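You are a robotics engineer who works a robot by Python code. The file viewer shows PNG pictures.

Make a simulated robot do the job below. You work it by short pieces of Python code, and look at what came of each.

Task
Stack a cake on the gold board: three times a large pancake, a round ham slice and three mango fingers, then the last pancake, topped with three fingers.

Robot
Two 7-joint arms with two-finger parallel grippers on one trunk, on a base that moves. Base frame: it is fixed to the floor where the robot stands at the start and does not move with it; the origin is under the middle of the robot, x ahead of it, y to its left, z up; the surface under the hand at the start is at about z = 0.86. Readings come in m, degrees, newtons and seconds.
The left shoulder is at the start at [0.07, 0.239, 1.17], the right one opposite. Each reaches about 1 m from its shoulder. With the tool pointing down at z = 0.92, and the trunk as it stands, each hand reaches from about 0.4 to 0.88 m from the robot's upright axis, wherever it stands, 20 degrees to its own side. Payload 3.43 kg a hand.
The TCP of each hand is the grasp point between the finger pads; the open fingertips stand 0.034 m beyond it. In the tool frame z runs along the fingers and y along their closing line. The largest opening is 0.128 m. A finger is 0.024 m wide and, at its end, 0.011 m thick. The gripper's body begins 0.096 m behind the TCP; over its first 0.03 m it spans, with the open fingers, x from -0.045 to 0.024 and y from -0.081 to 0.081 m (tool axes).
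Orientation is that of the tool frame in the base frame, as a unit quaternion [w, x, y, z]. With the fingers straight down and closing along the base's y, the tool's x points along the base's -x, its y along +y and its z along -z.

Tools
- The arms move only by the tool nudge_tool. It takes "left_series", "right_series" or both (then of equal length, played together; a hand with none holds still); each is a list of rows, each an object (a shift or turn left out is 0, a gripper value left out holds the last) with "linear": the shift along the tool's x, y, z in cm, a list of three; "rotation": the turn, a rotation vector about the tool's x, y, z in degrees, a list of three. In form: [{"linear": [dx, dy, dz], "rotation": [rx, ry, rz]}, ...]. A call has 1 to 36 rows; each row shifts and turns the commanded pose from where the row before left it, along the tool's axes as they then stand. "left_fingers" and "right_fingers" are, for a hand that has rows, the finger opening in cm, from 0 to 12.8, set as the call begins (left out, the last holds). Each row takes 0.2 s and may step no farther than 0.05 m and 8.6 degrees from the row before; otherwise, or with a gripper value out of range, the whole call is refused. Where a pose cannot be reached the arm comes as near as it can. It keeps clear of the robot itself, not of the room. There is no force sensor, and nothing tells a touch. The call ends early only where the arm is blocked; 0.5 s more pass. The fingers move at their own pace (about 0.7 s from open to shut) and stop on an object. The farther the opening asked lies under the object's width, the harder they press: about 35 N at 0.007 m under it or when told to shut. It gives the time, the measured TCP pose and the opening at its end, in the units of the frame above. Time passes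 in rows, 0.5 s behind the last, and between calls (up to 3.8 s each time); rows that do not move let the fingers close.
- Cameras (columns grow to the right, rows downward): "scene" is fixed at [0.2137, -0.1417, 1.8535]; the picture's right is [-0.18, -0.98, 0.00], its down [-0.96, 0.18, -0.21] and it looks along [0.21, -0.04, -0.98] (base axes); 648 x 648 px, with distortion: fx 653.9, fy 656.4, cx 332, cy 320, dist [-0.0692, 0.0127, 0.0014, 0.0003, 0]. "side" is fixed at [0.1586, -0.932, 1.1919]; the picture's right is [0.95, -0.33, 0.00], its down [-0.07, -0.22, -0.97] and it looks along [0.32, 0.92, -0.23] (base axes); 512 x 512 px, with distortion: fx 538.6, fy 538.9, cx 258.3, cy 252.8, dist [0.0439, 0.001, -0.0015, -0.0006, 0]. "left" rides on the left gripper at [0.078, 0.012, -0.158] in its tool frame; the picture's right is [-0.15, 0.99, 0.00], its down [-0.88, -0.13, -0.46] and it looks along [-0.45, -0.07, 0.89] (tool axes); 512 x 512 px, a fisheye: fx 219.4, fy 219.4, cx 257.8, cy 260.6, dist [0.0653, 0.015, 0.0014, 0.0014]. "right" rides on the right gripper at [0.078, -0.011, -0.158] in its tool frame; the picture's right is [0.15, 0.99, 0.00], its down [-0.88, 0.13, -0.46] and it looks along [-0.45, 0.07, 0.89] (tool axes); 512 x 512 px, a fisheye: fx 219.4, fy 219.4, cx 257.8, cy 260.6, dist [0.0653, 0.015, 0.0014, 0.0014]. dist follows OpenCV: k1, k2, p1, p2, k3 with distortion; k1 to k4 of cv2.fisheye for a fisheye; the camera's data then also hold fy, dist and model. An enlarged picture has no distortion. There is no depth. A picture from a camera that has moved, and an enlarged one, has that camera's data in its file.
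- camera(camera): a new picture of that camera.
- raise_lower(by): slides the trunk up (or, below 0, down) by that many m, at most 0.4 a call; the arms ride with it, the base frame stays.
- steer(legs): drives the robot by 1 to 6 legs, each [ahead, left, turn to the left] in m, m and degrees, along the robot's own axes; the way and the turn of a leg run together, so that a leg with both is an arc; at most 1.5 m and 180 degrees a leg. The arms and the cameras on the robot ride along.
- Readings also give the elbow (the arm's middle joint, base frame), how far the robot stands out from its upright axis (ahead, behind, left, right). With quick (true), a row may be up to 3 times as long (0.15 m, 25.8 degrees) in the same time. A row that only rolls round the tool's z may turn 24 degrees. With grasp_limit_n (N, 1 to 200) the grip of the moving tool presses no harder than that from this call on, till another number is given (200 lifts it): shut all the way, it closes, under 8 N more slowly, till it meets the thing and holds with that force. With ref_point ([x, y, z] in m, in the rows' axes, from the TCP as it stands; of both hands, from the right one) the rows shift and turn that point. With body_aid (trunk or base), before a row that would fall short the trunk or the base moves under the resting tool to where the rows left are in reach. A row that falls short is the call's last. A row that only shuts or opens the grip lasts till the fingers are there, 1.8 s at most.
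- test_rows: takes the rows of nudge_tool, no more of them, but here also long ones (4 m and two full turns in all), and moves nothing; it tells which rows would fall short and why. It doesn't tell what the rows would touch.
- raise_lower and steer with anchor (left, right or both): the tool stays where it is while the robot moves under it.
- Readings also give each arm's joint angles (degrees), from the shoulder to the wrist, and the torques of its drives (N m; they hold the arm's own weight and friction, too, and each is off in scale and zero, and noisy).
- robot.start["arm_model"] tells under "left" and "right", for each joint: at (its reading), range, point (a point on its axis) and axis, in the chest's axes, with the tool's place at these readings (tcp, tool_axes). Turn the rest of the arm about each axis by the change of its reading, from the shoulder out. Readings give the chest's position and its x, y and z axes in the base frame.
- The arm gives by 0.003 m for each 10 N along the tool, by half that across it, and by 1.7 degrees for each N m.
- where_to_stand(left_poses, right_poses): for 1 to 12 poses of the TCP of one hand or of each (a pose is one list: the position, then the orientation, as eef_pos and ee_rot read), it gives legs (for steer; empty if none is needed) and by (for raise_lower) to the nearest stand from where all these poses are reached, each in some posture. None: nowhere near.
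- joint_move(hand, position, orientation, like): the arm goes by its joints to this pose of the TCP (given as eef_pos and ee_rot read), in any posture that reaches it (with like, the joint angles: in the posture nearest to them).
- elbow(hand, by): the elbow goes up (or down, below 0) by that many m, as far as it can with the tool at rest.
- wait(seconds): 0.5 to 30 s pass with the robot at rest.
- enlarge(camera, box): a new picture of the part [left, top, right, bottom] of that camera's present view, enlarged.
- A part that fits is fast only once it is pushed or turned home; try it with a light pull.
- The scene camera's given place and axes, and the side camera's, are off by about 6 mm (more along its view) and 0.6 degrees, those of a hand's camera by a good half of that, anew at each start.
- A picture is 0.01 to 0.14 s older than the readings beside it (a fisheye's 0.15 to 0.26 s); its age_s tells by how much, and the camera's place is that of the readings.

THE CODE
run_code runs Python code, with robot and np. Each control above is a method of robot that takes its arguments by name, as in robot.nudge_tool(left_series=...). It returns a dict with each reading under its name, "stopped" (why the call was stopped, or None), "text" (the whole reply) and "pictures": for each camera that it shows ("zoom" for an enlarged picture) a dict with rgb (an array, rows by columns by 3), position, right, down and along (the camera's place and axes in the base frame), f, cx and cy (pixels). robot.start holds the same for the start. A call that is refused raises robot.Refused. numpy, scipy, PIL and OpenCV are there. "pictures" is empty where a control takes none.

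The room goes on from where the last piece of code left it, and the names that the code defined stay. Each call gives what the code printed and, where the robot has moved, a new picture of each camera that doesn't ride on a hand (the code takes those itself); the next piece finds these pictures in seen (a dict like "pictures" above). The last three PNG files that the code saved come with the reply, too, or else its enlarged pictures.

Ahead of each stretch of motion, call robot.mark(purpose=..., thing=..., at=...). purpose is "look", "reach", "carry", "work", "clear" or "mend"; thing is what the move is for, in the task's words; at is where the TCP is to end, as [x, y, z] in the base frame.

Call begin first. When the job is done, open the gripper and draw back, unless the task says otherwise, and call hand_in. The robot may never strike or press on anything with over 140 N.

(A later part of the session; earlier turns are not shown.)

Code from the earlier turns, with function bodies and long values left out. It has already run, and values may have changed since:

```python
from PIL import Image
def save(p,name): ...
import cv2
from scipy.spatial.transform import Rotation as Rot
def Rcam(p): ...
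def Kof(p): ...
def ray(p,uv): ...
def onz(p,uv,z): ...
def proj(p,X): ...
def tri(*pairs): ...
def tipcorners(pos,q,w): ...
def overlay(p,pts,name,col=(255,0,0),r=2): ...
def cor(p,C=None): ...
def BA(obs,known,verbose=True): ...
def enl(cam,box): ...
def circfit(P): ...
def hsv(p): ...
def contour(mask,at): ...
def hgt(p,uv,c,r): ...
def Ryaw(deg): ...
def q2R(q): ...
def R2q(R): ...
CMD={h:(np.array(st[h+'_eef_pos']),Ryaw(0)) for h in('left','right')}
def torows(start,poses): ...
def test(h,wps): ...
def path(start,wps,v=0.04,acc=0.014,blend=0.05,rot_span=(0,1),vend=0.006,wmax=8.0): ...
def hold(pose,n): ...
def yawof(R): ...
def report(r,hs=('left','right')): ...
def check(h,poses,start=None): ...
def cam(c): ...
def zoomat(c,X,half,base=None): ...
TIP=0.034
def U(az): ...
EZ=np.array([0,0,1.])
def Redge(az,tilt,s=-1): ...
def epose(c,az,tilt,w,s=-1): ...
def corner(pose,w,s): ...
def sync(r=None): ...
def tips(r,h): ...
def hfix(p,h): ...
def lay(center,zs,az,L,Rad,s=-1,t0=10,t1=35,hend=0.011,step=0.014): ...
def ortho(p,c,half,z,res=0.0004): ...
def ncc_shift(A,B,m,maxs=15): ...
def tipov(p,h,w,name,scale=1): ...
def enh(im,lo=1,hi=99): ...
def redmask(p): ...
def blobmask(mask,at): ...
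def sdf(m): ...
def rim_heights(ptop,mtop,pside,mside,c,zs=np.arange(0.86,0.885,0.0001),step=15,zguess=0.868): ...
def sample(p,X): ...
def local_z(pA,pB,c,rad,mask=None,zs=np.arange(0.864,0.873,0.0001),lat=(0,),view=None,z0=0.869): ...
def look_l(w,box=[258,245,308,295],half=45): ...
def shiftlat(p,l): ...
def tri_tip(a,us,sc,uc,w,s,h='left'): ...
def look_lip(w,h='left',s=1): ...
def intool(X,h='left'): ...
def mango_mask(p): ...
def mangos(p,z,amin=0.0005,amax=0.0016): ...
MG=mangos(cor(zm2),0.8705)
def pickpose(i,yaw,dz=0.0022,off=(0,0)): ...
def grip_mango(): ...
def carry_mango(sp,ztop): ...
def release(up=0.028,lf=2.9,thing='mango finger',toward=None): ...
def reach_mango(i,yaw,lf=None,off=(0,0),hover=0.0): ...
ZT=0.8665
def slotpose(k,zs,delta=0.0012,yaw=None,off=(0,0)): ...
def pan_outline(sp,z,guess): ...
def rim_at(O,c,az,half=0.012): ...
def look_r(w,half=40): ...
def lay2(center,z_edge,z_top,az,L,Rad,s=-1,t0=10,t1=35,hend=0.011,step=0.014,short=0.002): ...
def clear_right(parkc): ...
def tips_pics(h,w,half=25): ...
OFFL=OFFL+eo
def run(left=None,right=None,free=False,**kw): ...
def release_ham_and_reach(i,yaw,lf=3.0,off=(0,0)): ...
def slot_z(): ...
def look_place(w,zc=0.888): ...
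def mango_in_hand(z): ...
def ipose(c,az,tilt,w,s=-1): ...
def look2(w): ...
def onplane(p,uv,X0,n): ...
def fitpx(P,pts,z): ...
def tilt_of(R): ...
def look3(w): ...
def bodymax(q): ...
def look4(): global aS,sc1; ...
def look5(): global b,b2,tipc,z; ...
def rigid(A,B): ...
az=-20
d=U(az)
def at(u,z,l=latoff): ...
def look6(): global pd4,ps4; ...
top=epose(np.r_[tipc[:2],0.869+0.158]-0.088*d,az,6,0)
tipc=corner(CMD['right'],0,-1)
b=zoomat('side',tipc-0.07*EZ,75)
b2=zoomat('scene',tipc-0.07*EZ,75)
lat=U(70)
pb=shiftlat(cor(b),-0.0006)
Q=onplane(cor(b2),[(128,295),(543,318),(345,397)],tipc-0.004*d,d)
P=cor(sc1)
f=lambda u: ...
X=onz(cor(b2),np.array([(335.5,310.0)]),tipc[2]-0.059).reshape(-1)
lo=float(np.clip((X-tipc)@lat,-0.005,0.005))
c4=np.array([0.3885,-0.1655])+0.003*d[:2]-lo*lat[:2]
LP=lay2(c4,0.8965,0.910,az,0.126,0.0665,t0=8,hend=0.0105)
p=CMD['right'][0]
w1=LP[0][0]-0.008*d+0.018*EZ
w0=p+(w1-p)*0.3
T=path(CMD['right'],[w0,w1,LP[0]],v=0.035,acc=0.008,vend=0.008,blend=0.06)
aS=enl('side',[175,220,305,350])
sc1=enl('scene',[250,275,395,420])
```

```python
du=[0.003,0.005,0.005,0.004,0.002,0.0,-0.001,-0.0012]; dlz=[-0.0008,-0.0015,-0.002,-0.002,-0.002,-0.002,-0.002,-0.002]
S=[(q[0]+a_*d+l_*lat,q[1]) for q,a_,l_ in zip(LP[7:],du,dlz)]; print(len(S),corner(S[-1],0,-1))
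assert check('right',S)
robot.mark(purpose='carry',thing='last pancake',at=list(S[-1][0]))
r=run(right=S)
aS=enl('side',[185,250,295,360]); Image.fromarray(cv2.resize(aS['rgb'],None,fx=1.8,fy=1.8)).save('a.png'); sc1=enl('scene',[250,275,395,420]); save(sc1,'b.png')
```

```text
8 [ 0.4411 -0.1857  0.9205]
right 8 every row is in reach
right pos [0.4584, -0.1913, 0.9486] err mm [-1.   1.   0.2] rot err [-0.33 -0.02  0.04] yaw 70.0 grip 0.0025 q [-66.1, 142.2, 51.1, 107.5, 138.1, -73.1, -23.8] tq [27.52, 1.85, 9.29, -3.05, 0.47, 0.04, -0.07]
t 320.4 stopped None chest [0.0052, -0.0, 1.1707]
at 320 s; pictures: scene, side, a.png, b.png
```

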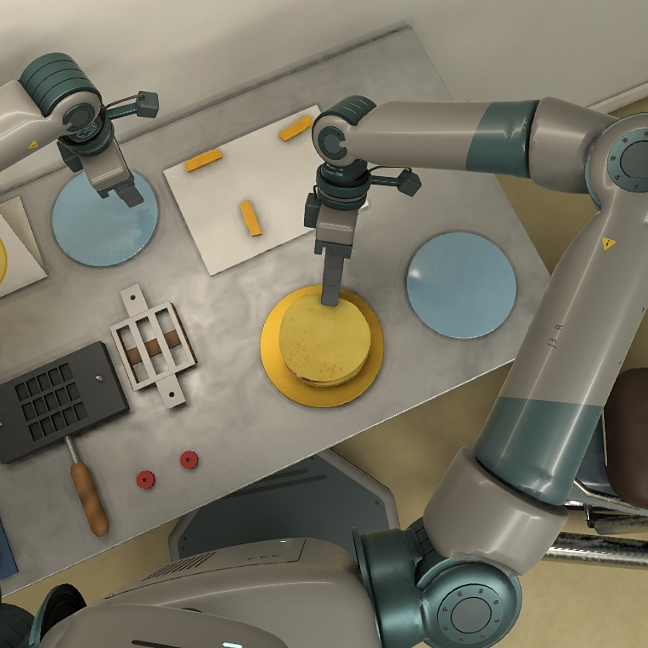

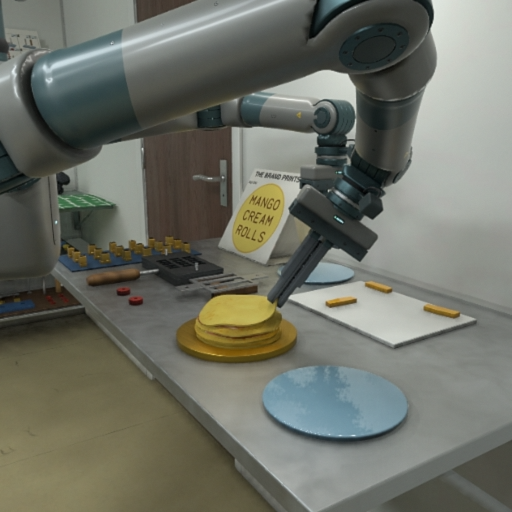

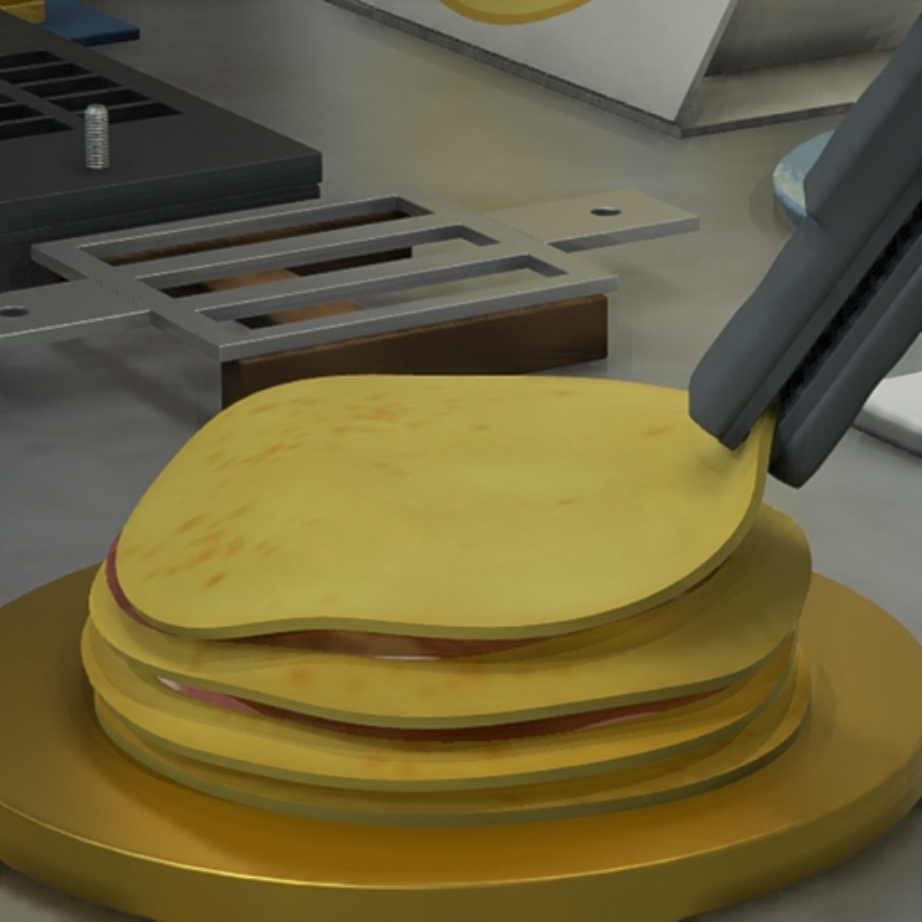

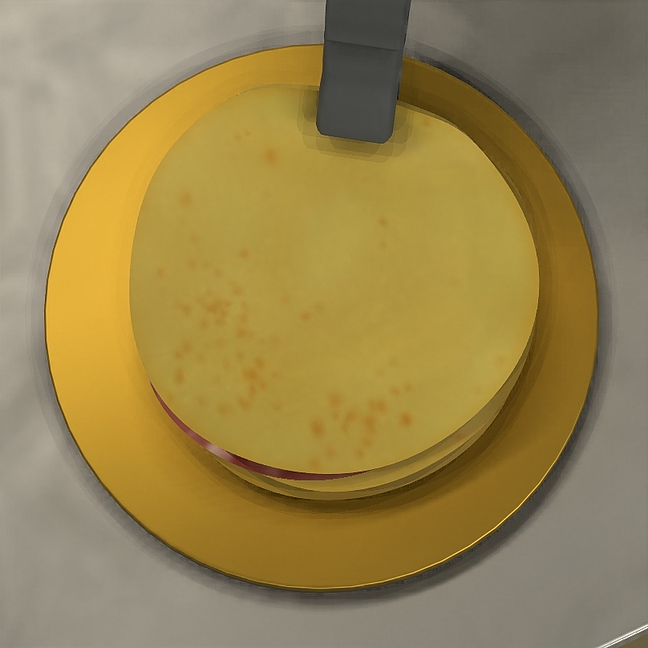

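```python
p,R=CMD['right']
park=epose(np.r_[0.50,-0.45,0.985],-35,5,0.02)
C=hold((p,R),1)+path(CMD['right'],[p+0.016*d+0.010*EZ,p+0.025*d+0.055*EZ,park],v=0.04,acc=0.009,blend=0.04,rot_span=(0.08,1))
assert check('right',C)
robot.mark(purpose='clear',thing='last pancake',at=list(park[0]))
r=run(right=C[:4],rf=0.9,grasp_limit_n=8,quiet=True) if False else run(right=C,rf=0.9,grasp_limit_n=8)
aS=enl('side',[185,262,285,362]); Image.fromarray(cv2.resize(aS['rgb'],None,fx=1.8,fy=1.8)).save('a.png'); sc1=enl('scene',[250,275,395,420]); save(sc1,'b.png')
zlo=0.906; slot_z()
```

```text
right 13 every row is in reach
right pos [0.4922, -0.4453, 1.0188] err mm [-2.1  0.7 -0.9] rot err [0.29 0.26 0.08] yaw 55.0 grip 0.0084 q [-39.7, 114.4, 38.9, 110.7, 111.1, -82.2, -21.0] tq [18.47, 10.7, 10.18, -3.77, -0.23, -0.02, -0.07]
t 323.8 stopped None chest [0.0038, -0.0008, 1.1685]
A [(0.731, 0.9068), (0.788, 0.9112), (0.808, 0.9074)]
B [(0.92, 0.9124), (0.922, 0.9118), (0.846, 0.9114)]
C [(0.769, 0.9124), (0.91, 0.9122), (0.913, 0.912)]
at 324 s; pictures: scene, side, a.png, b.png
```

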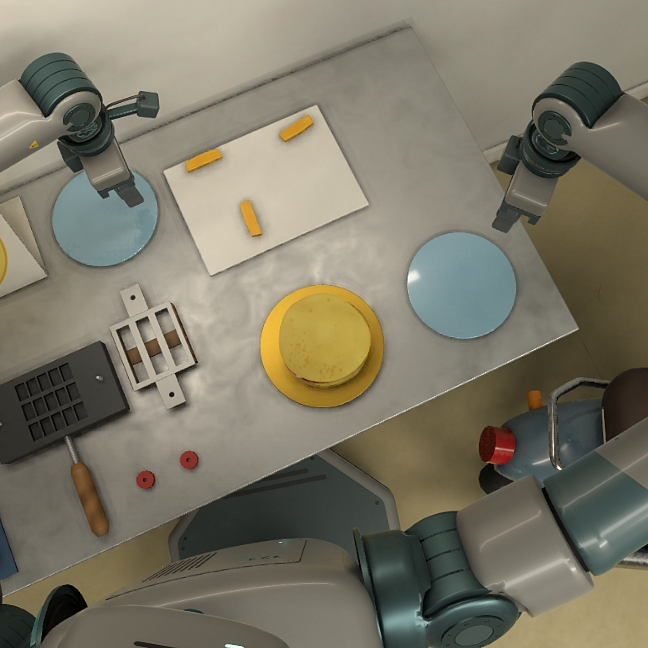

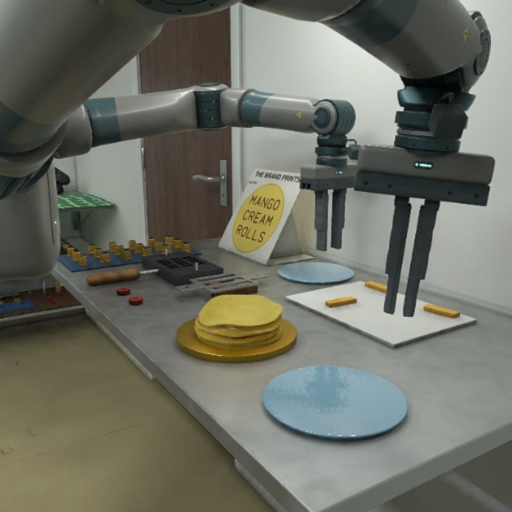

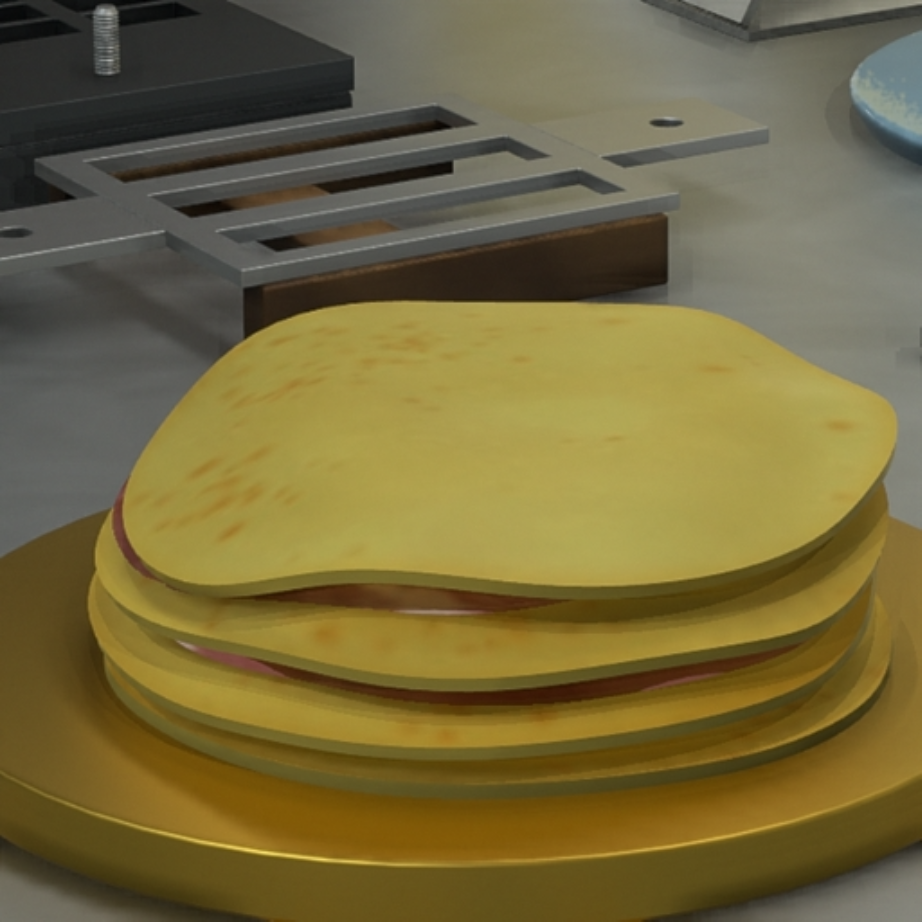

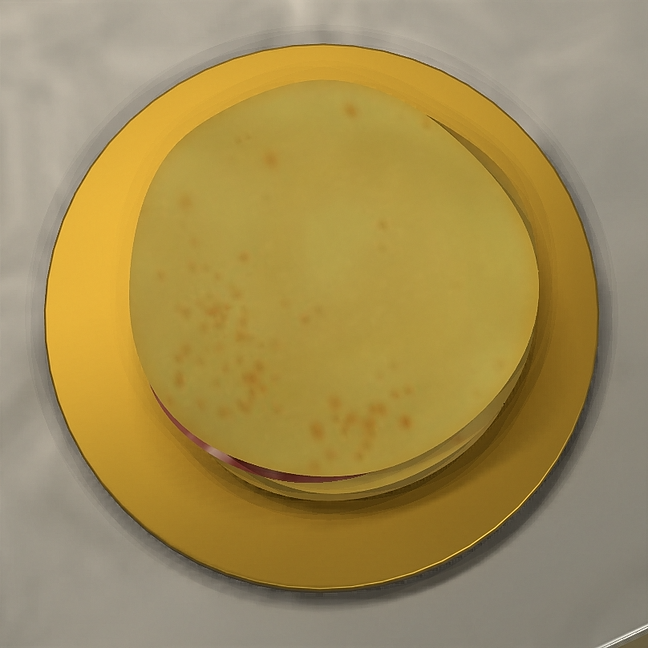

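```python
P=cor(sc1); pa=cor(aS)
def hp(pic): 
    g=pic['rgb'].astype(np.float32); c=g[...,1]/(g[...,0]+1); c=cv2.GaussianBlur(c,(0,0),1.5)-cv2.GaussianBlur(c,(0,0),12); q=dict(pic); im=np.clip(128+c*2500,0,255).astype(np.uint8); q['rgb']=np.dstack([im]*3); return q
Ph_,pa_=hp(P),hp(pa)
xs=np.arange(0.330,0.392,0.006); print('      ',' '.join('%.3f'%x for x in xs))
for y in np.arange(-0.120,-0.205,-0.008):
    row=[]
    for x in xs:
        s,zz,_=local_z(Ph_,pa_,np.array([x,y]),0.006,lat=(-0.0016,),zs=np.arange(0.898,0.918,0.0004),z0=0.910)
        row.append('%5.1f'%((zz-0.9)*1000) if s>0.6 else '    .')
    print('%.3f'%y,' '.join(row))
Image.fromarray(np.hstack([cv2.resize(Ph_['rgb'],(512,512)),pa_['rgb']])).save('a.png')
hh=cam('left'); z=zoomat('left',np.array([0.389,-0.165,0.9]),45,hh); save(z,'b.png')
hh=cam('right'); z=zoomat('right',np.array([0.389,-0.165,0.9]),45,hh); save(z,'c.png')
```

```text
0.330 0.336 0.342 0.348 0.354 0.360 0.366 0.372 0.378 0.384 0.390
-0.120  -1.6     .   8.4     .  11.2     .     .  11.6  12.0   8.4     .
-0.128     .     .     .     .     .     .     .     .  12.4  12.4  12.4
-0.136     .     .   7.6     .     .     .  10.0  11.6  12.4  12.0  12.0
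-0.144  17.2   7.6  -2.0   6.0   6.0     .     .  12.0  12.0  11.6  11.6
-0.152     .     .   2.8     .     .     .     .  12.0  12.0  11.6  11.2
-0.160  -1.6     .     .     .   7.2  14.0  12.0  12.0  11.6  11.6     .
-0.168     .     .     .   5.2   6.4     .     .  12.4  12.0  11.6  11.6
-0.176   8.4  13.6     .  16.8     .     .  12.4     .     .     .     .
-0.184     .   1.6   2.0   5.2   7.6  10.8     .     .  -1.2     .     .
-0.192     .     .     .     .  11.6     .     .     .     .     .  12.8
-0.200     .     .     .     .     .     .     .   9.2     .   8.4     .
at 324 s; pictures: a.png, b.png, c.png
```

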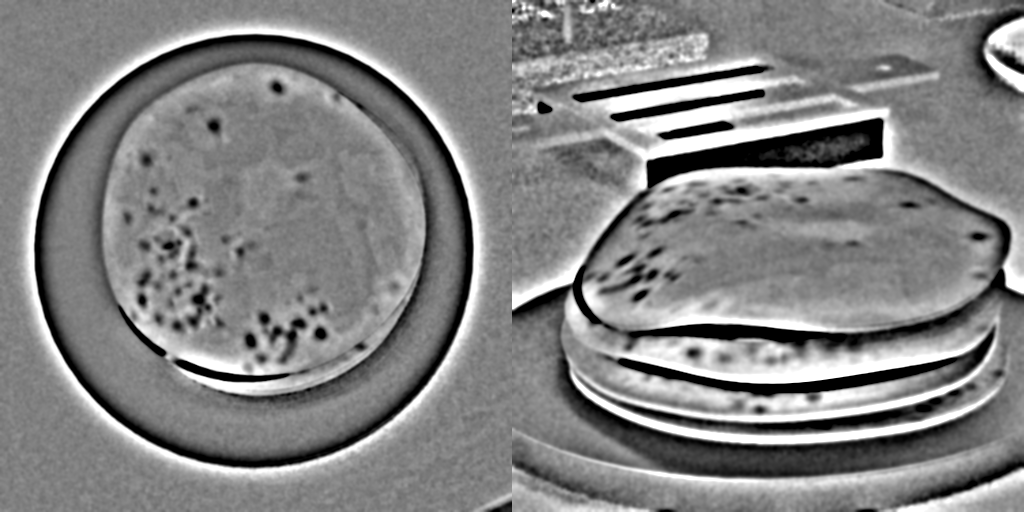

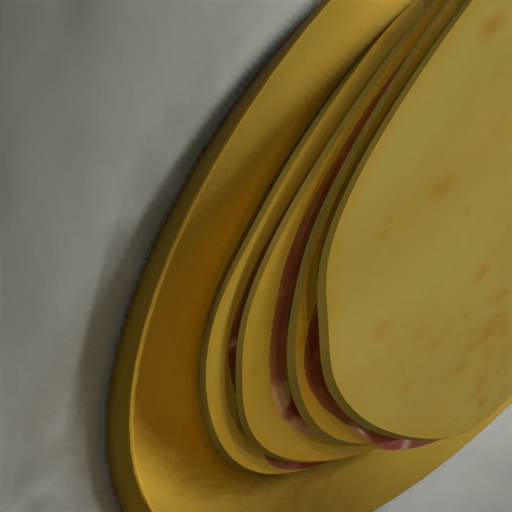

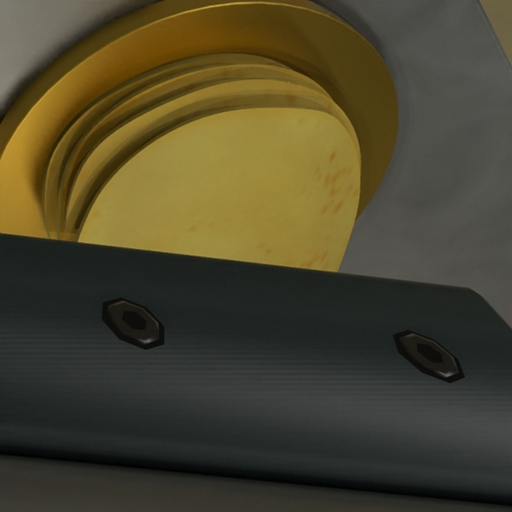

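```python
TOP={'A':((0.3705,-0.1665),90),'B':((0.4138,-0.1335),-20),'C':((0.4138,-0.1852),40)}
def toppose(k,zs,delta=0.0022,offl=OFFL): return (np.r_[TOP[k][0],zs+delta+0.0003+TIP]+offl,Ryaw(TOP[k][1]))
im=sc1['rgb'].copy()
for k,(c_,y_) in TOP.items():
    Q=np.array([np.r_[c_,0.912]+a_*0.0305*U(y_)+b_*0.009*U(y_+90) for a_,b_ in((1,1),(1,-1),(-1,-1),(-1,1))]); cv2.polylines(im,[proj(P,Q).round().astype(np.int32)],True,(255,0,0),1)
Image.fromarray(im).save('a.png')
for i,yw in((2,104.2),(0,114.8)):
    gp=pickpose(i,yw); print(i,gp[0],bodymax(gp)); T=path(CMD['left'],[gp[0]+0.045*EZ,gp],v=0.04,acc=0.013); print(check('left',T))
gp=pickpose(0,114.8); T=path(CMD['right'],[gp[0]+0.045*EZ,gp],v=0.04,acc=0.013); sp=toppose('C',0.912)
T2=path(gp,[gp[0]+0.08*EZ,sp[0]+0.03*EZ,sp],v=0.04,acc=0.013); print(check('right',T+T2))
```

```text
2 [ 0.7258 -0.0303  0.9017] 0.7795316528466633
left 7 every row is in reach
True
0 [ 0.7498 -0.1909  0.9017] 0.7679985130086436
left 11 left hand would fall short: row 8, 9 (row 8: joint 2 at its end (1 is at the shoulder); short by 0.02 m and 1.0 degrees; no clear posture reaches the last pose from here; it does with the base 0.071 m ahead and -0.071 to the left; it does with the tool turned by [-10.0, -28.0, 0.0] degrees about the base axes; with body_aid the robot looks for a place from which the rows are in reach)
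False
right 27 right hand would fall short: row 9, 10, 11, 12, 26 (row 9: joint 1, 2 at its end (1 is at the shoulder); short by 0.042 m and 5.0 degrees; another posture of the arm reaches the last pose; with body_aid the robot looks for a place from which the rows are in reach)
False
at 324 s; pictures: scene, side, a.png
```

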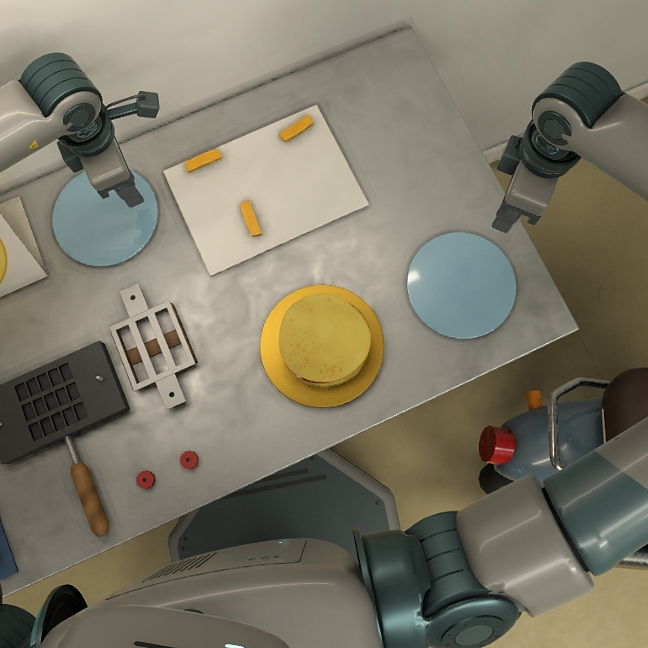

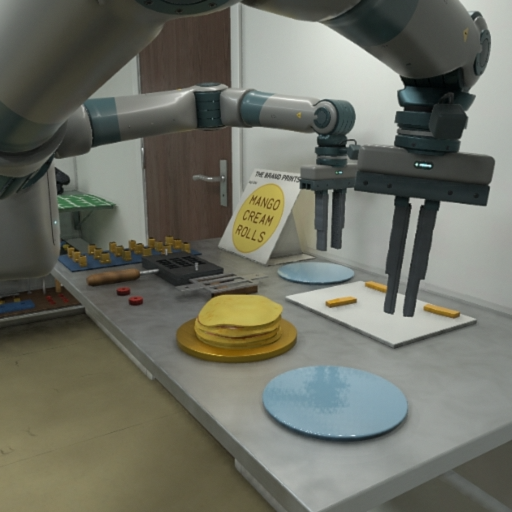

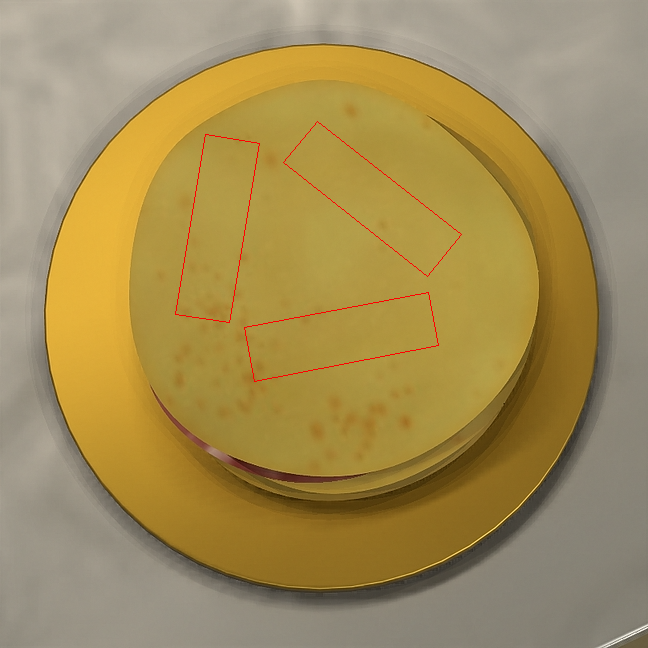

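```python
def leaned(i,yaw,along=0,across=0,dz=0.0034):
    R=Rot.from_rotvec(np.radians(along)*U(yaw+90)).as_matrix()@Rot.from_rotvec(np.radians(across)*U(yaw)).as_matrix()@Ryaw(yaw)
    tip=np.r_[MG[i]['c'],ZT+dz+0.012*abs(np.sin(np.radians(along)))*0.6]
    return (tip-R[:,2]*TIP,R)
for h in('right','left'):
  for yw in(114.8,-65.2):
    for al,ac in((0,0),(15,0),(-15,0),(0,10),(0,-10)):
        gp=leaned(0,yw,al,ac); T=path(CMD[h],[gp[0]+0.045*EZ,gp],v=0.045,acc=0.03)
        if len(T)>36: continue
        print(h,yw,al,ac,'lean',(-gp[1][:2,2]).round(2),end=' '); check(h,T)
```

```text
right 114.8 0 0 lean [-0. -0.] right 11 right hand would fall short: row 7, 8, 9, 10 (row 7: joint 1, 2 at its end (1 is at the shoulder); short by 0.01 m and 1.0 degrees; another posture of the arm reaches the last pose; with body_aid the robot looks for a place from which the rows are in reach)
right 114.8 15 0 lean [-0.11  0.23] right 11 right hand would fall short: row 7, 8, 9, 10 (row 7: joint 1, 2 at its end (1 is at the shoulder); short by 0.029 m and 4.0 degrees; another posture of the arm reaches the last pose; with body_aid the robot looks for a place from which the rows are in reach)
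right 114.8 -15 0 lean [ 0.11 -0.23] right 11 right hand would fall short: row 8, 9, 10 (row 8: joint 1, 2 at its end (1 is at the shoulder); short by 0.042 m and 6.0 degrees; another posture of the arm reaches the last pose; with body_aid the robot looks for a place from which the rows are in reach)
right 114.8 0 10 lean [0.16 0.07] right 11 right hand would fall short: row 7, 8, 9, 10 (row 7: joint 1, 2 at its end (1 is at the shoulder); short by 0.038 m and 6.0 degrees; another posture of the arm reaches the last pose; with body_aid the robot looks for a place from which the rows are in reach)
right 114.8 0 -10 lean [-0.16 -0.07] right 11 right hand would fall short: row 8, 9, 10 (row 8: joint 1, 2 at its end (1 is at the shoulder); short by 0.023 m and 3.0 degrees; another posture of the arm reaches the last pose; with body_aid the robot looks for a place from which the rows are in reach)
right -65.2 0 0 lean [-0. -0.] right 19 right hand would fall short: row 13, 14, 15, 16, 17, 18 (row 13: joint 1, 2 at its end (1 is at the shoulder); short by 0.015 m and 5.0 degrees; another posture of the arm reaches the last pose; with body_aid the robot looks for a place from which the rows are in reach)
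right -65.2 15 0 lean [ 0.11 -0.23] right 18 right hand would fall short: row 12, 13, 14, 15, 16, 17 (row 12: joint 1, 2 at its end (1 is at the shoulder); short by 0.021 m and 6.0 degrees; another posture of the arm reaches the last pose; with body_aid the robot looks for a place from which the rows are in reach)
right -65.2 -15 0 lean [-0.11  0.23] right 19 right hand would fall short: row 13, 14, 15, 16, 17, 18 (row 13: joint 1, 2 at its end (1 is at the shoulder); short by 0.014 m and 4.0 degrees; another posture of the arm reaches the last pose; with body_aid the robot looks for a place from which the rows are in reach)
right -65.2 0 10 lean [-0.16 -0.07] right 19 right hand would fall short: row 15, 16, 17, 18 (row 15: joint 1, 2 at its end (1 is at the shoulder); short by 0.025 m and 7.0 degrees; another posture of the arm reaches the last pose; with body_aid the robot looks for a place from which the rows are in reach)
right -65.2 0 -10 lean [0.16 0.07] right 19 right hand would fall short: row 12, 13, 14, 15, 16, 17, 18 (row 12: joint 1, 2 at its end (1 is at the shoulder); short by 0.023 m and 7.0 degrees; another posture of the arm reaches the last pose; with body_aid the robot looks for a place from which the rows are in reach)
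left 114.8 0 0 lean [-0. -0.] left 9 left hand would fall short: row 7, 8 (row 7: joint 2 at its end (1 is at the shoulder); short by 0.037 m and 1.0 degrees; no clear posture reaches the last pose from here; it does with the base 0.071 m ahead and -0.071 to the left; it does with the tool turned by [-10.0, -28.0, 0.0] degrees about the base axes; with body_aid the robot looks for a place from which the rows are in reach)
left 114.8 15 0 lean [-0.11  0.23] left 9 every row is in reach
left 114.8 -15 0 lean [ 0.11 -0.23] left 9 left hand would fall short: row 6, 7, 8, 9 (row 6: joint 2 at its end (1 is at the shoulder); short by 0.042 m and 2.0 degrees; no clear posture reaches the last pose from here; it does with the base 0.2 m ahead and 0.0 to the left; with body_aid the robot looks for a place from which the rows are in reach)
left 114.8 0 10 lean [0.16 0.07] left 9 left hand would fall short: row 6, 7, 8 (row 6: the arm is stretched; short by 0.023 m and 1.0 degrees; no clear posture reaches the last pose from here; it does with the base 0.2 m ahead and 0.0 to the left; it does with the tool turned by [-10.0, -28.0, 4.0] degrees about the base axes; with body_aid the robot looks for a place from which the rows are in reach)
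left 114.8 0 -10 lean [-0.16 -0.07] left 9 left hand would fall short: row 7, 8 (row 7: joint 2 at its end (1 is at the shoulder); short by 0.012 m and 0.0 degrees; no clear posture reaches the last pose from here; it does with the base 0.1 m ahead and 0.0 to the left; it does with the tool turned by [-10.0, -28.0, -4.0] degrees about the base axes; with body_aid the robot looks for a place from which the rows are in reach)
left -65.2 0 0 lean [-0. -0.] left 26 left hand would fall short: row 20, 21, 22, 23, 24, 25 (row 20: joint 2 at its end (1 is at the shoulder); short by 0.011 m and 6.0 degrees; no clear posture reaches the last pose from here; it does with the base 0.071 m ahead and -0.071 to the left; it does with the tool turned by [-10.0, -28.0, 0.0] degrees about the base axes; with body_aid the robot looks for a place from which the rows are in reach)
left -65.2 15 0 lean [ 0.11 -0.23] left 26 left hand would fall short: row 15, 16, 17, 18, 19, 20, 21, 22, 23, 24 (row 15: joint 2 at its end (1 is at the shoulder); short by 0.012 m and 7.0 degrees; no clear posture reaches the last pose from here; it does with the base 0.2 m ahead and 0.0 to the left; with body_aid the robot looks for a place from which the rows are in reach)
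left -65.2 -15 0 lean [-0.11  0.23] left 26 left hand would fall short: row 23, 24, 25, 26 (row 23: joint 7 at its end (1 is at the shoulder); short by 0.008 m and 4.0 degrees; another posture of the arm reaches the last pose; with body_aid the robot looks for a place from which the rows are in reach)
left -65.2 0 10 lean [-0.16 -0.07] left 26 left hand would fall short: row 21, 22, 23, 24, 25, 26 (row 21: joint 2 at its end (1 is at the shoulder); short by 0.012 m and 5.0 degrees; no clear posture reaches the last pose from here; it does with the base 0.1 m ahead and 0.0 to the left; it does with the tool turned by [-10.0, -28.0, -4.0] degrees about the base axes; with body_aid the robot looks for a place from which the rows are in reach)
left -65.2 0 -10 lean [0.16 0.07] left 26 left hand would fall short: row 19, 20, 21, 22, 23, 24, 26 (row 19: joint 2 at its end (1 is at the shoulder); short by 0.014 m and 7.0 degrees; no clear posture reaches the last pose from here; it does with the base 0.2 m ahead and 0.0 to the left; it does with the tool turned by [-10.0, -28.0, 4.0] degrees about the base axes; with body_aid the robot looks for a place from which the rows are in reach)
at 324 s; pictures: scene, side
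```

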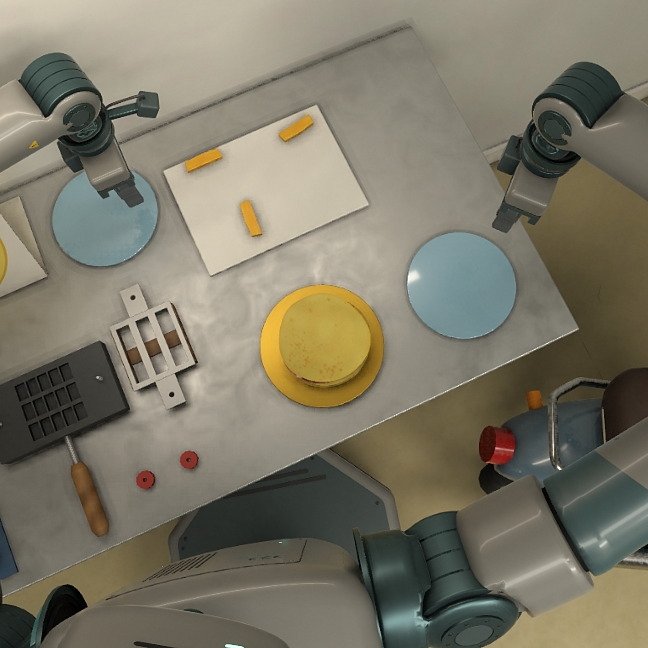

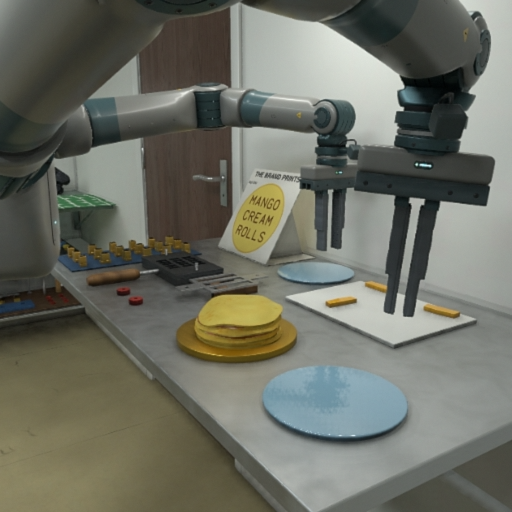

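```python
r=reach_mango(2,104.2,hover=0.0012)
hh=cam('left'); z=zoomat('left',corner(CMD['left'],0,1),50,hh); save(z,'a.png')
```

```text
left 8 every row is in reach
left pos [0.7273, -0.0298, 0.9056] err mm [1.5 0.5 2.7] rot err [-0.16 -0.02 -0.14] yaw 104.2 grip 0.0288 q [92.5, 2.1, -100.4, 56.6, -82.3, 82.5, -22.1] tq [28.27, -0.55, 5.39, -1.55, 0.06, 0.12, 0.01]
t 325.7 stopped None chest [0.0043, -0.0027, 1.1696]
at 326 s; pictures: scene, side, a.png
```

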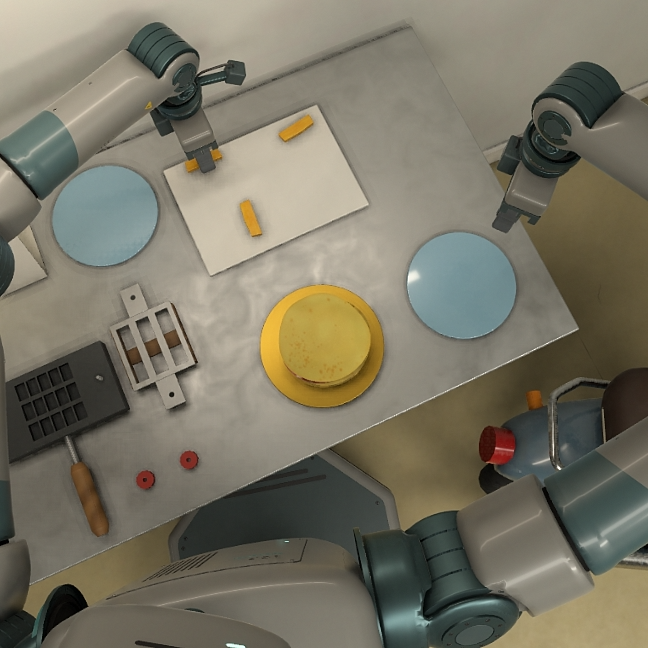

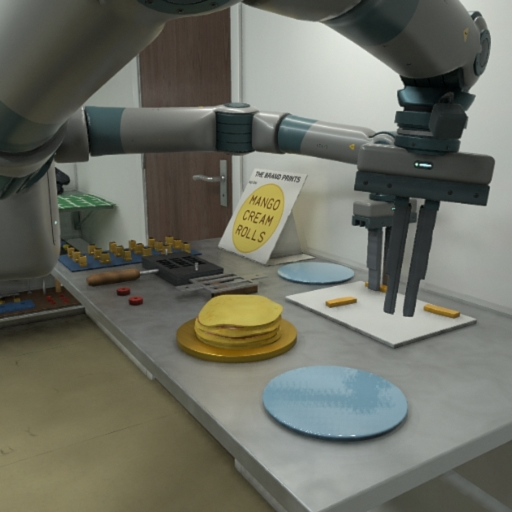

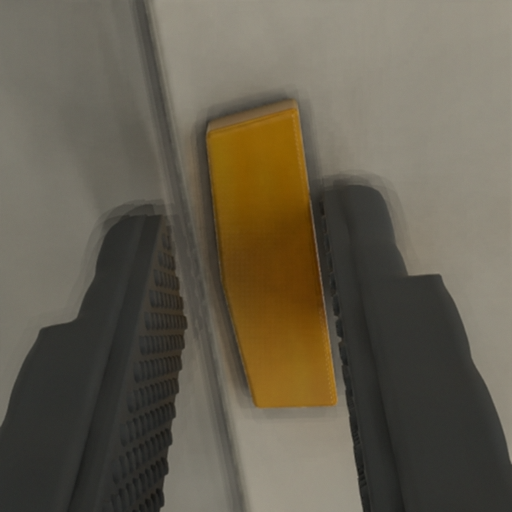

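```python
w=grip_mango()
sp=toppose('A',0.9122,delta=0.0020)
r=carry_mango(sp,0.913)
a=zoomat('side',corner(CMD['left'],0,1),35); tipov(cor(a),'left',0.0205,'b.png',1.8)
hh=cam('left'); z=zoomat('left',corner(CMD['left'],0,1),70,hh); save(z,'c.png')
```

```text
grip 0.0182 326.9
left 15 every row is in reach
left pos [0.3701, -0.1647, 0.9483] err mm [-1.7  1.9  0.8] rot err [0.16 0.   0.08] yaw 90.0 grip 0.0182 q [102.3, -8.0, -97.4, 109.4, -81.5, 77.5, 25.7] tq [20.64, 2.43, 7.58, -1.91, -0.02, -0.04, -0.04]
t 330.3 stopped None chest [0.0035, -0.003, 1.1681]
at 331 s; pictures: scene, side, b.png, c.png
```

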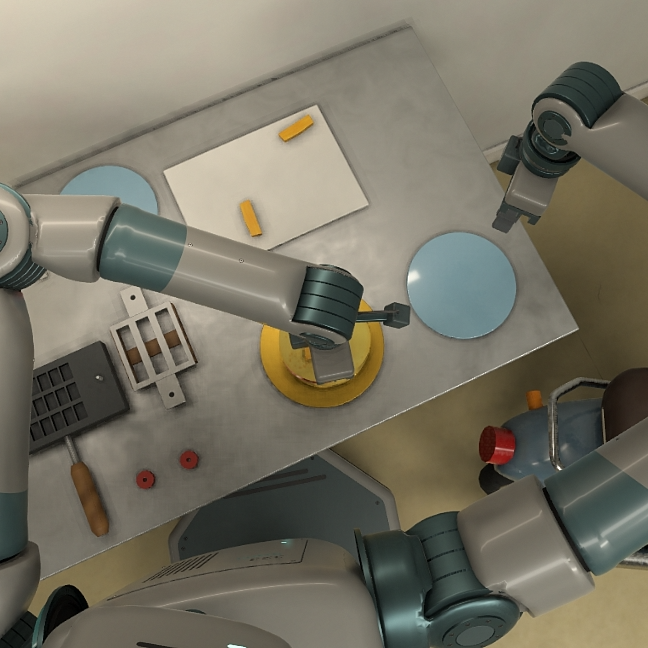

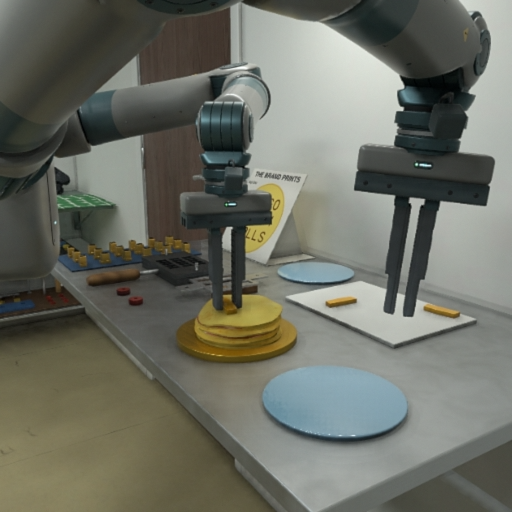

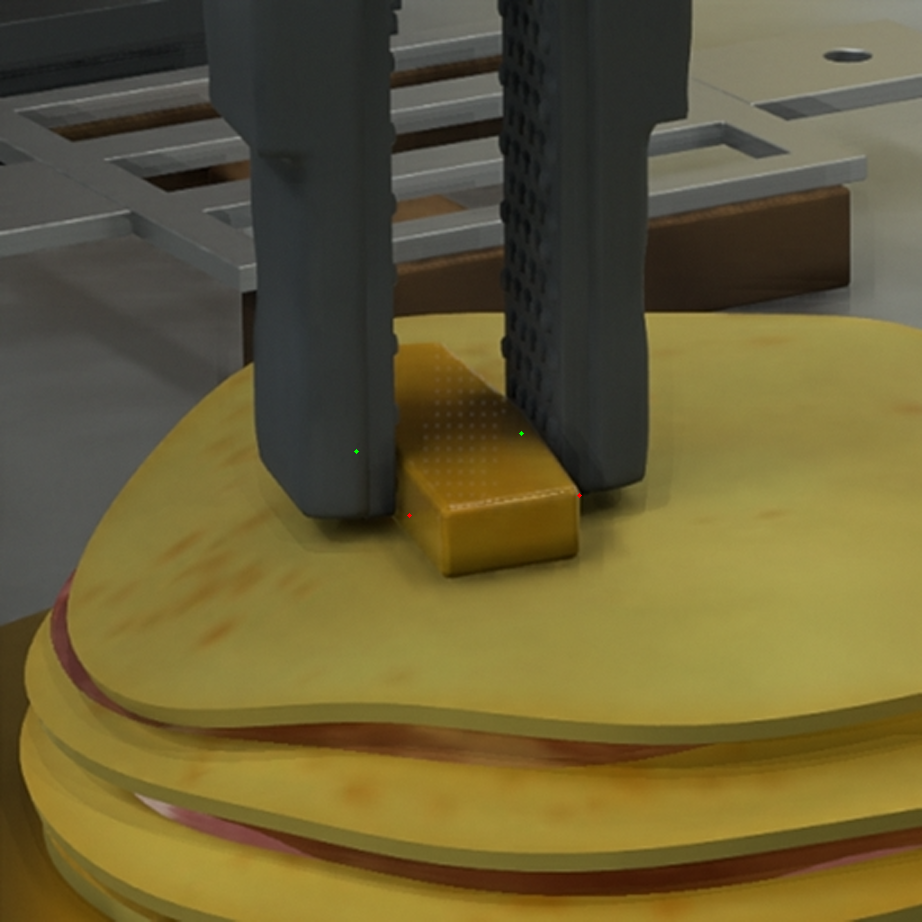

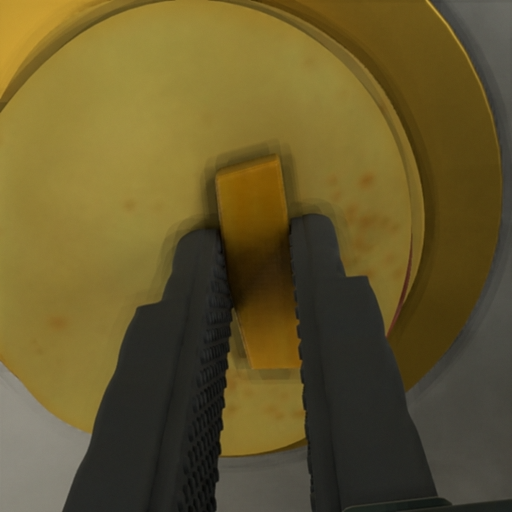

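```python
def leanR(yaw,along): return Rot.from_rotvec(np.radians(along)*U(yaw+90)).as_matrix()@Ryaw(yaw)
def leanpose(c,zs,yaw,al,dz):
    R=leanR(yaw,al); tip=np.r_[c,zs+dz+0.010*np.sin(np.radians(al))]+OFFL
    tip=tip-0.002*np.tan(np.radians(al))*U(yaw)
    return (tip-R[:,2]*TIP,R)
p,R=CMD['left']; up=(p+0.026*EZ,R)
ok=None
for al in(11,13,15,17):
    gp=leanpose(MG[0]['c']+np.array([-0.001,0]),ZT,114.8,al,0.0034)
    T=hold((p,R),1)+path((p,R),[p+0.036*EZ,gp[0]+0.042*EZ,gp],v=0.04,acc=0.012,vend=0.002,blend=0.03,rot_span=(0.1,0.8))
    if check('left',T): ok=al; break
print(ok,[tuple((corner(q,0,1)).round(3)) for q in T[:8]])
```

```text
left 16 every row is in reach
11 [(np.float64(0.372), np.float64(-0.167), np.float64(0.913)), (np.float64(0.372), np.float64(-0.167), np.float64(0.921)), (np.float64(0.376), np.float64(-0.167), np.float64(0.94)), (np.float64(0.405), np.float64(-0.168), np.float64(0.946)), (np.float64(0.442), np.float64(-0.171), np.float64(0.942)), (np.float64(0.48), np.float64(-0.174), np.float64(0.939)), (np.float64(0.518), np.float64(-0.176), np.float64(0.935)), (np.float64(0.555), np.float64(-0.179), np.float64(0.932))]
at 331 s; pictures: scene, side
```

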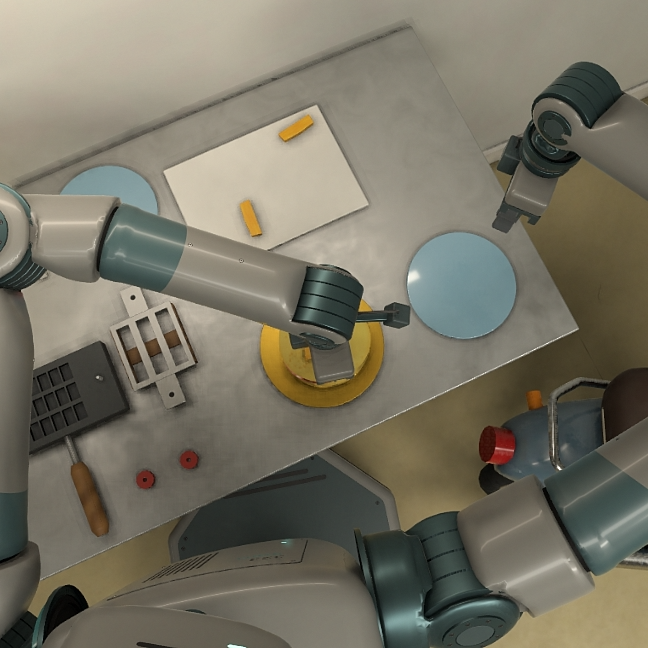

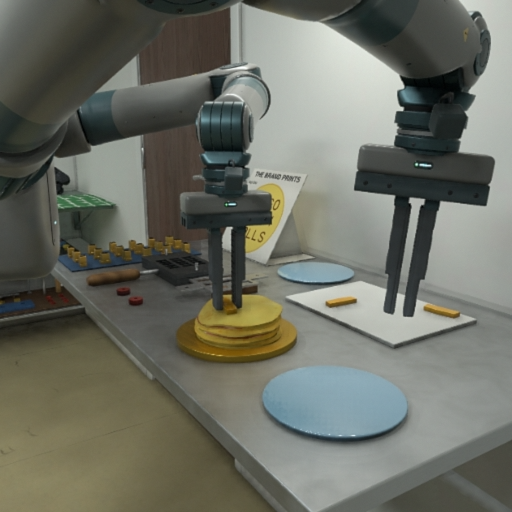

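```python
al=13; gp=leanpose(MG[0]['c']+np.array([-0.001,0]),ZT,114.8,al,0.0034)
T=hold((p,R),1)+path((p,R),[p+0.040*EZ,gp[0]+0.042*EZ,gp],v=0.04,acc=0.011,vend=0.002,blend=0.028,rot_span=(0.1,0.8))
assert check('left',T)
print(bodymax(gp))
robot.mark(purpose='clear',thing='mango finger',at=list(T[2][0]))
robot.mark(purpose='reach',thing='mango finger',at=list(gp[0]))
r=run(left=T,lf=2.9,grasp_limit_n=8)
hh=cam('left'); z=zoomat('left',corner(CMD['left'],0,1),50,hh); save(z,'a.png')
a=zoomat('side',corner(CMD['left'],0,1),25); tipov(cor(a),'left',0.031,'b.png',1.6)
sc1=enl('scene',[250,275,395,420]); save(sc1,'c.png')
```

```text
left 16 every row is in reach
0.7613179843575344
left pos [0.7475, -0.1811, 0.9055] err mm [1.7 3.3 1.3] rot err [-0.1   0.23 -0.26] yaw 114.8 grip 0.0293 q [89.2, -14.1, -95.8, 35.3, -82.2, 73.4, -16.6] tq [28.71, -0.53, 3.93, -1.81, 0.02, -0.26, 0.04]
t 335.3 stopped None chest [0.0053, -0.0026, 1.1693]
at 335 s; pictures: scene, side, a.png, b.png, c.png
```

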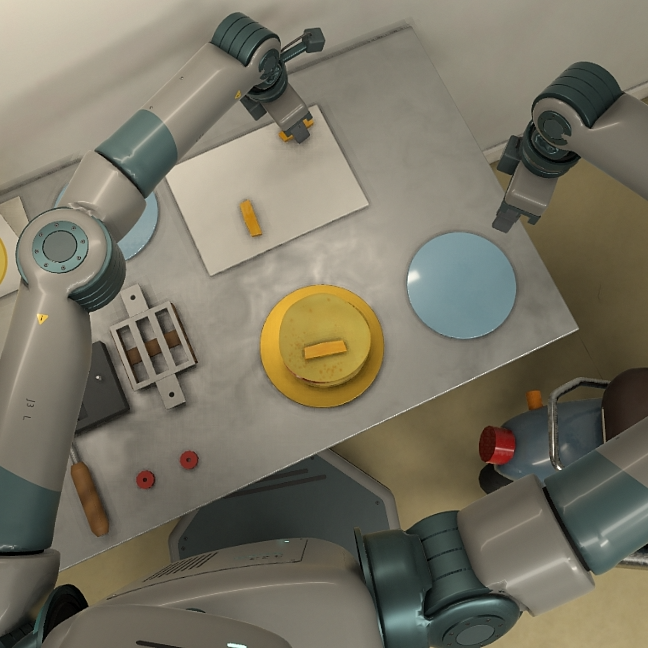

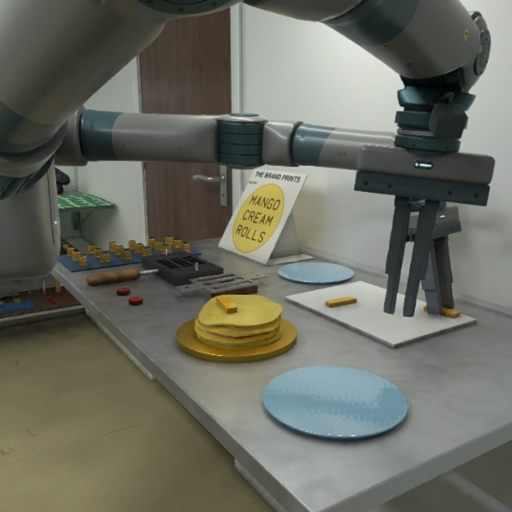

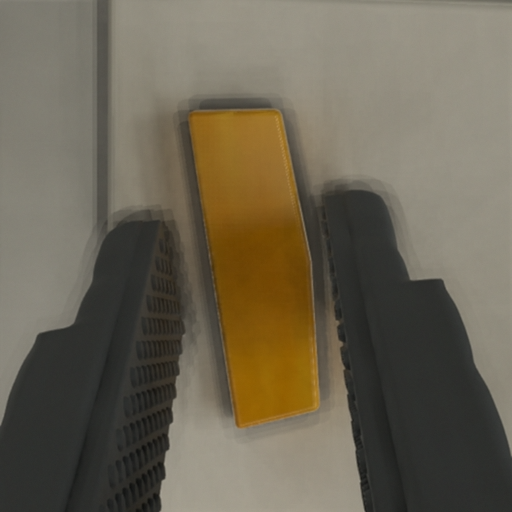

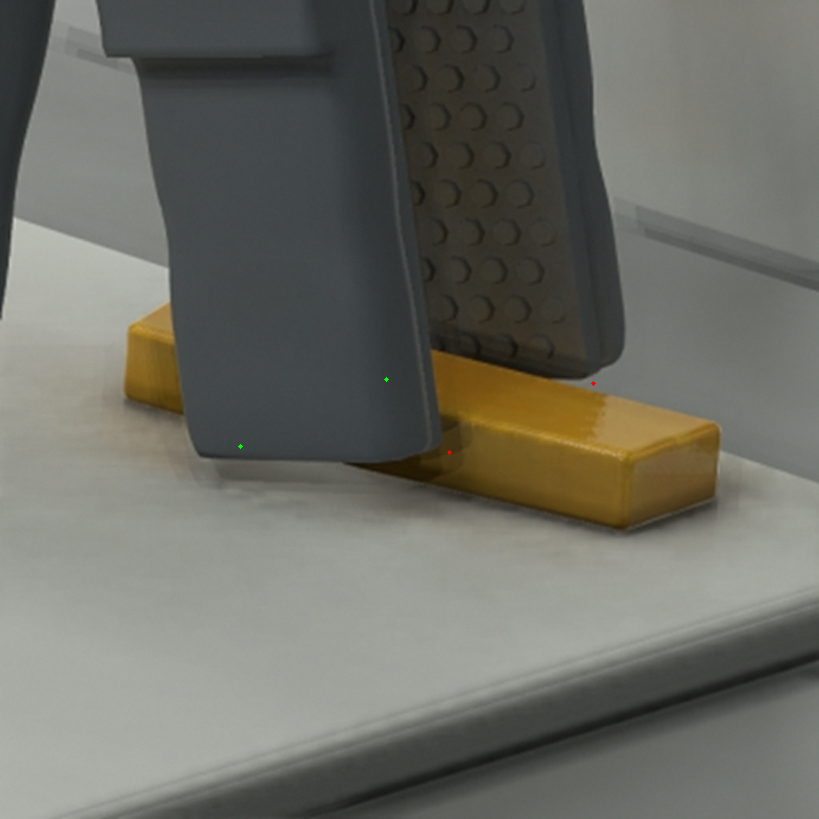

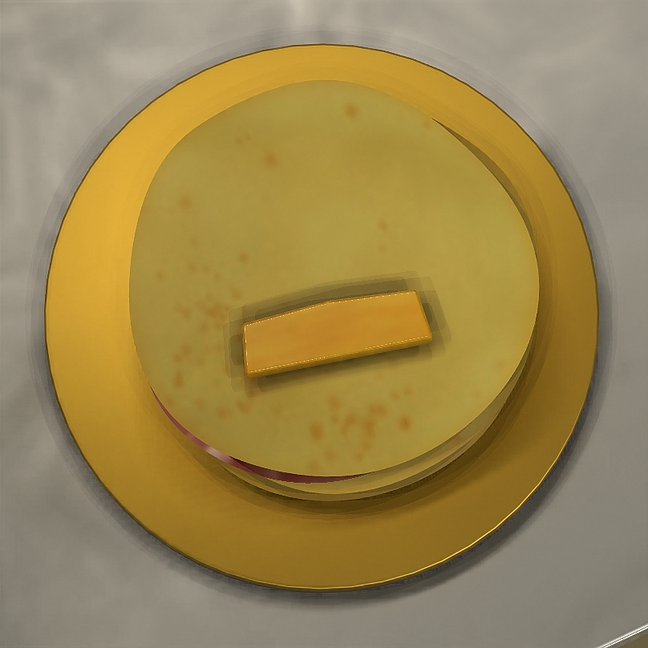

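```python
w=grip_mango()
sp=leanpose(np.array(TOP['C'][0]),0.9122,40,al,0.0024)
r=carry_mango(sp,0.922)
a=zoomat('side',corner(CMD['left'],0,1),35); tipov(cor(a),'left',0.0205,'b.png',1.8)
hh=cam('left'); z=zoomat('left',corner(CMD['left'],0,1),70,hh); save(z,'c.png')
```

```text
grip 0.0186 336.2
left 18 every row is in reach
left pos [0.4225, -0.1806, 0.9493] err mm [1.9 0.1 0.4] rot err [0.17 0.15 0.13] yaw 40.0 grip 0.0185 q [92.9, -2.0, -91.0, 100.1, -79.2, 78.2, -38.8] tq [21.54, -0.22, 7.32, -1.98, 0.23, -0.07, 0.07]
t 340.8 stopped None chest [0.0041, -0.003, 1.1683]
at 341 s; pictures: scene, side, b.png, c.png
```

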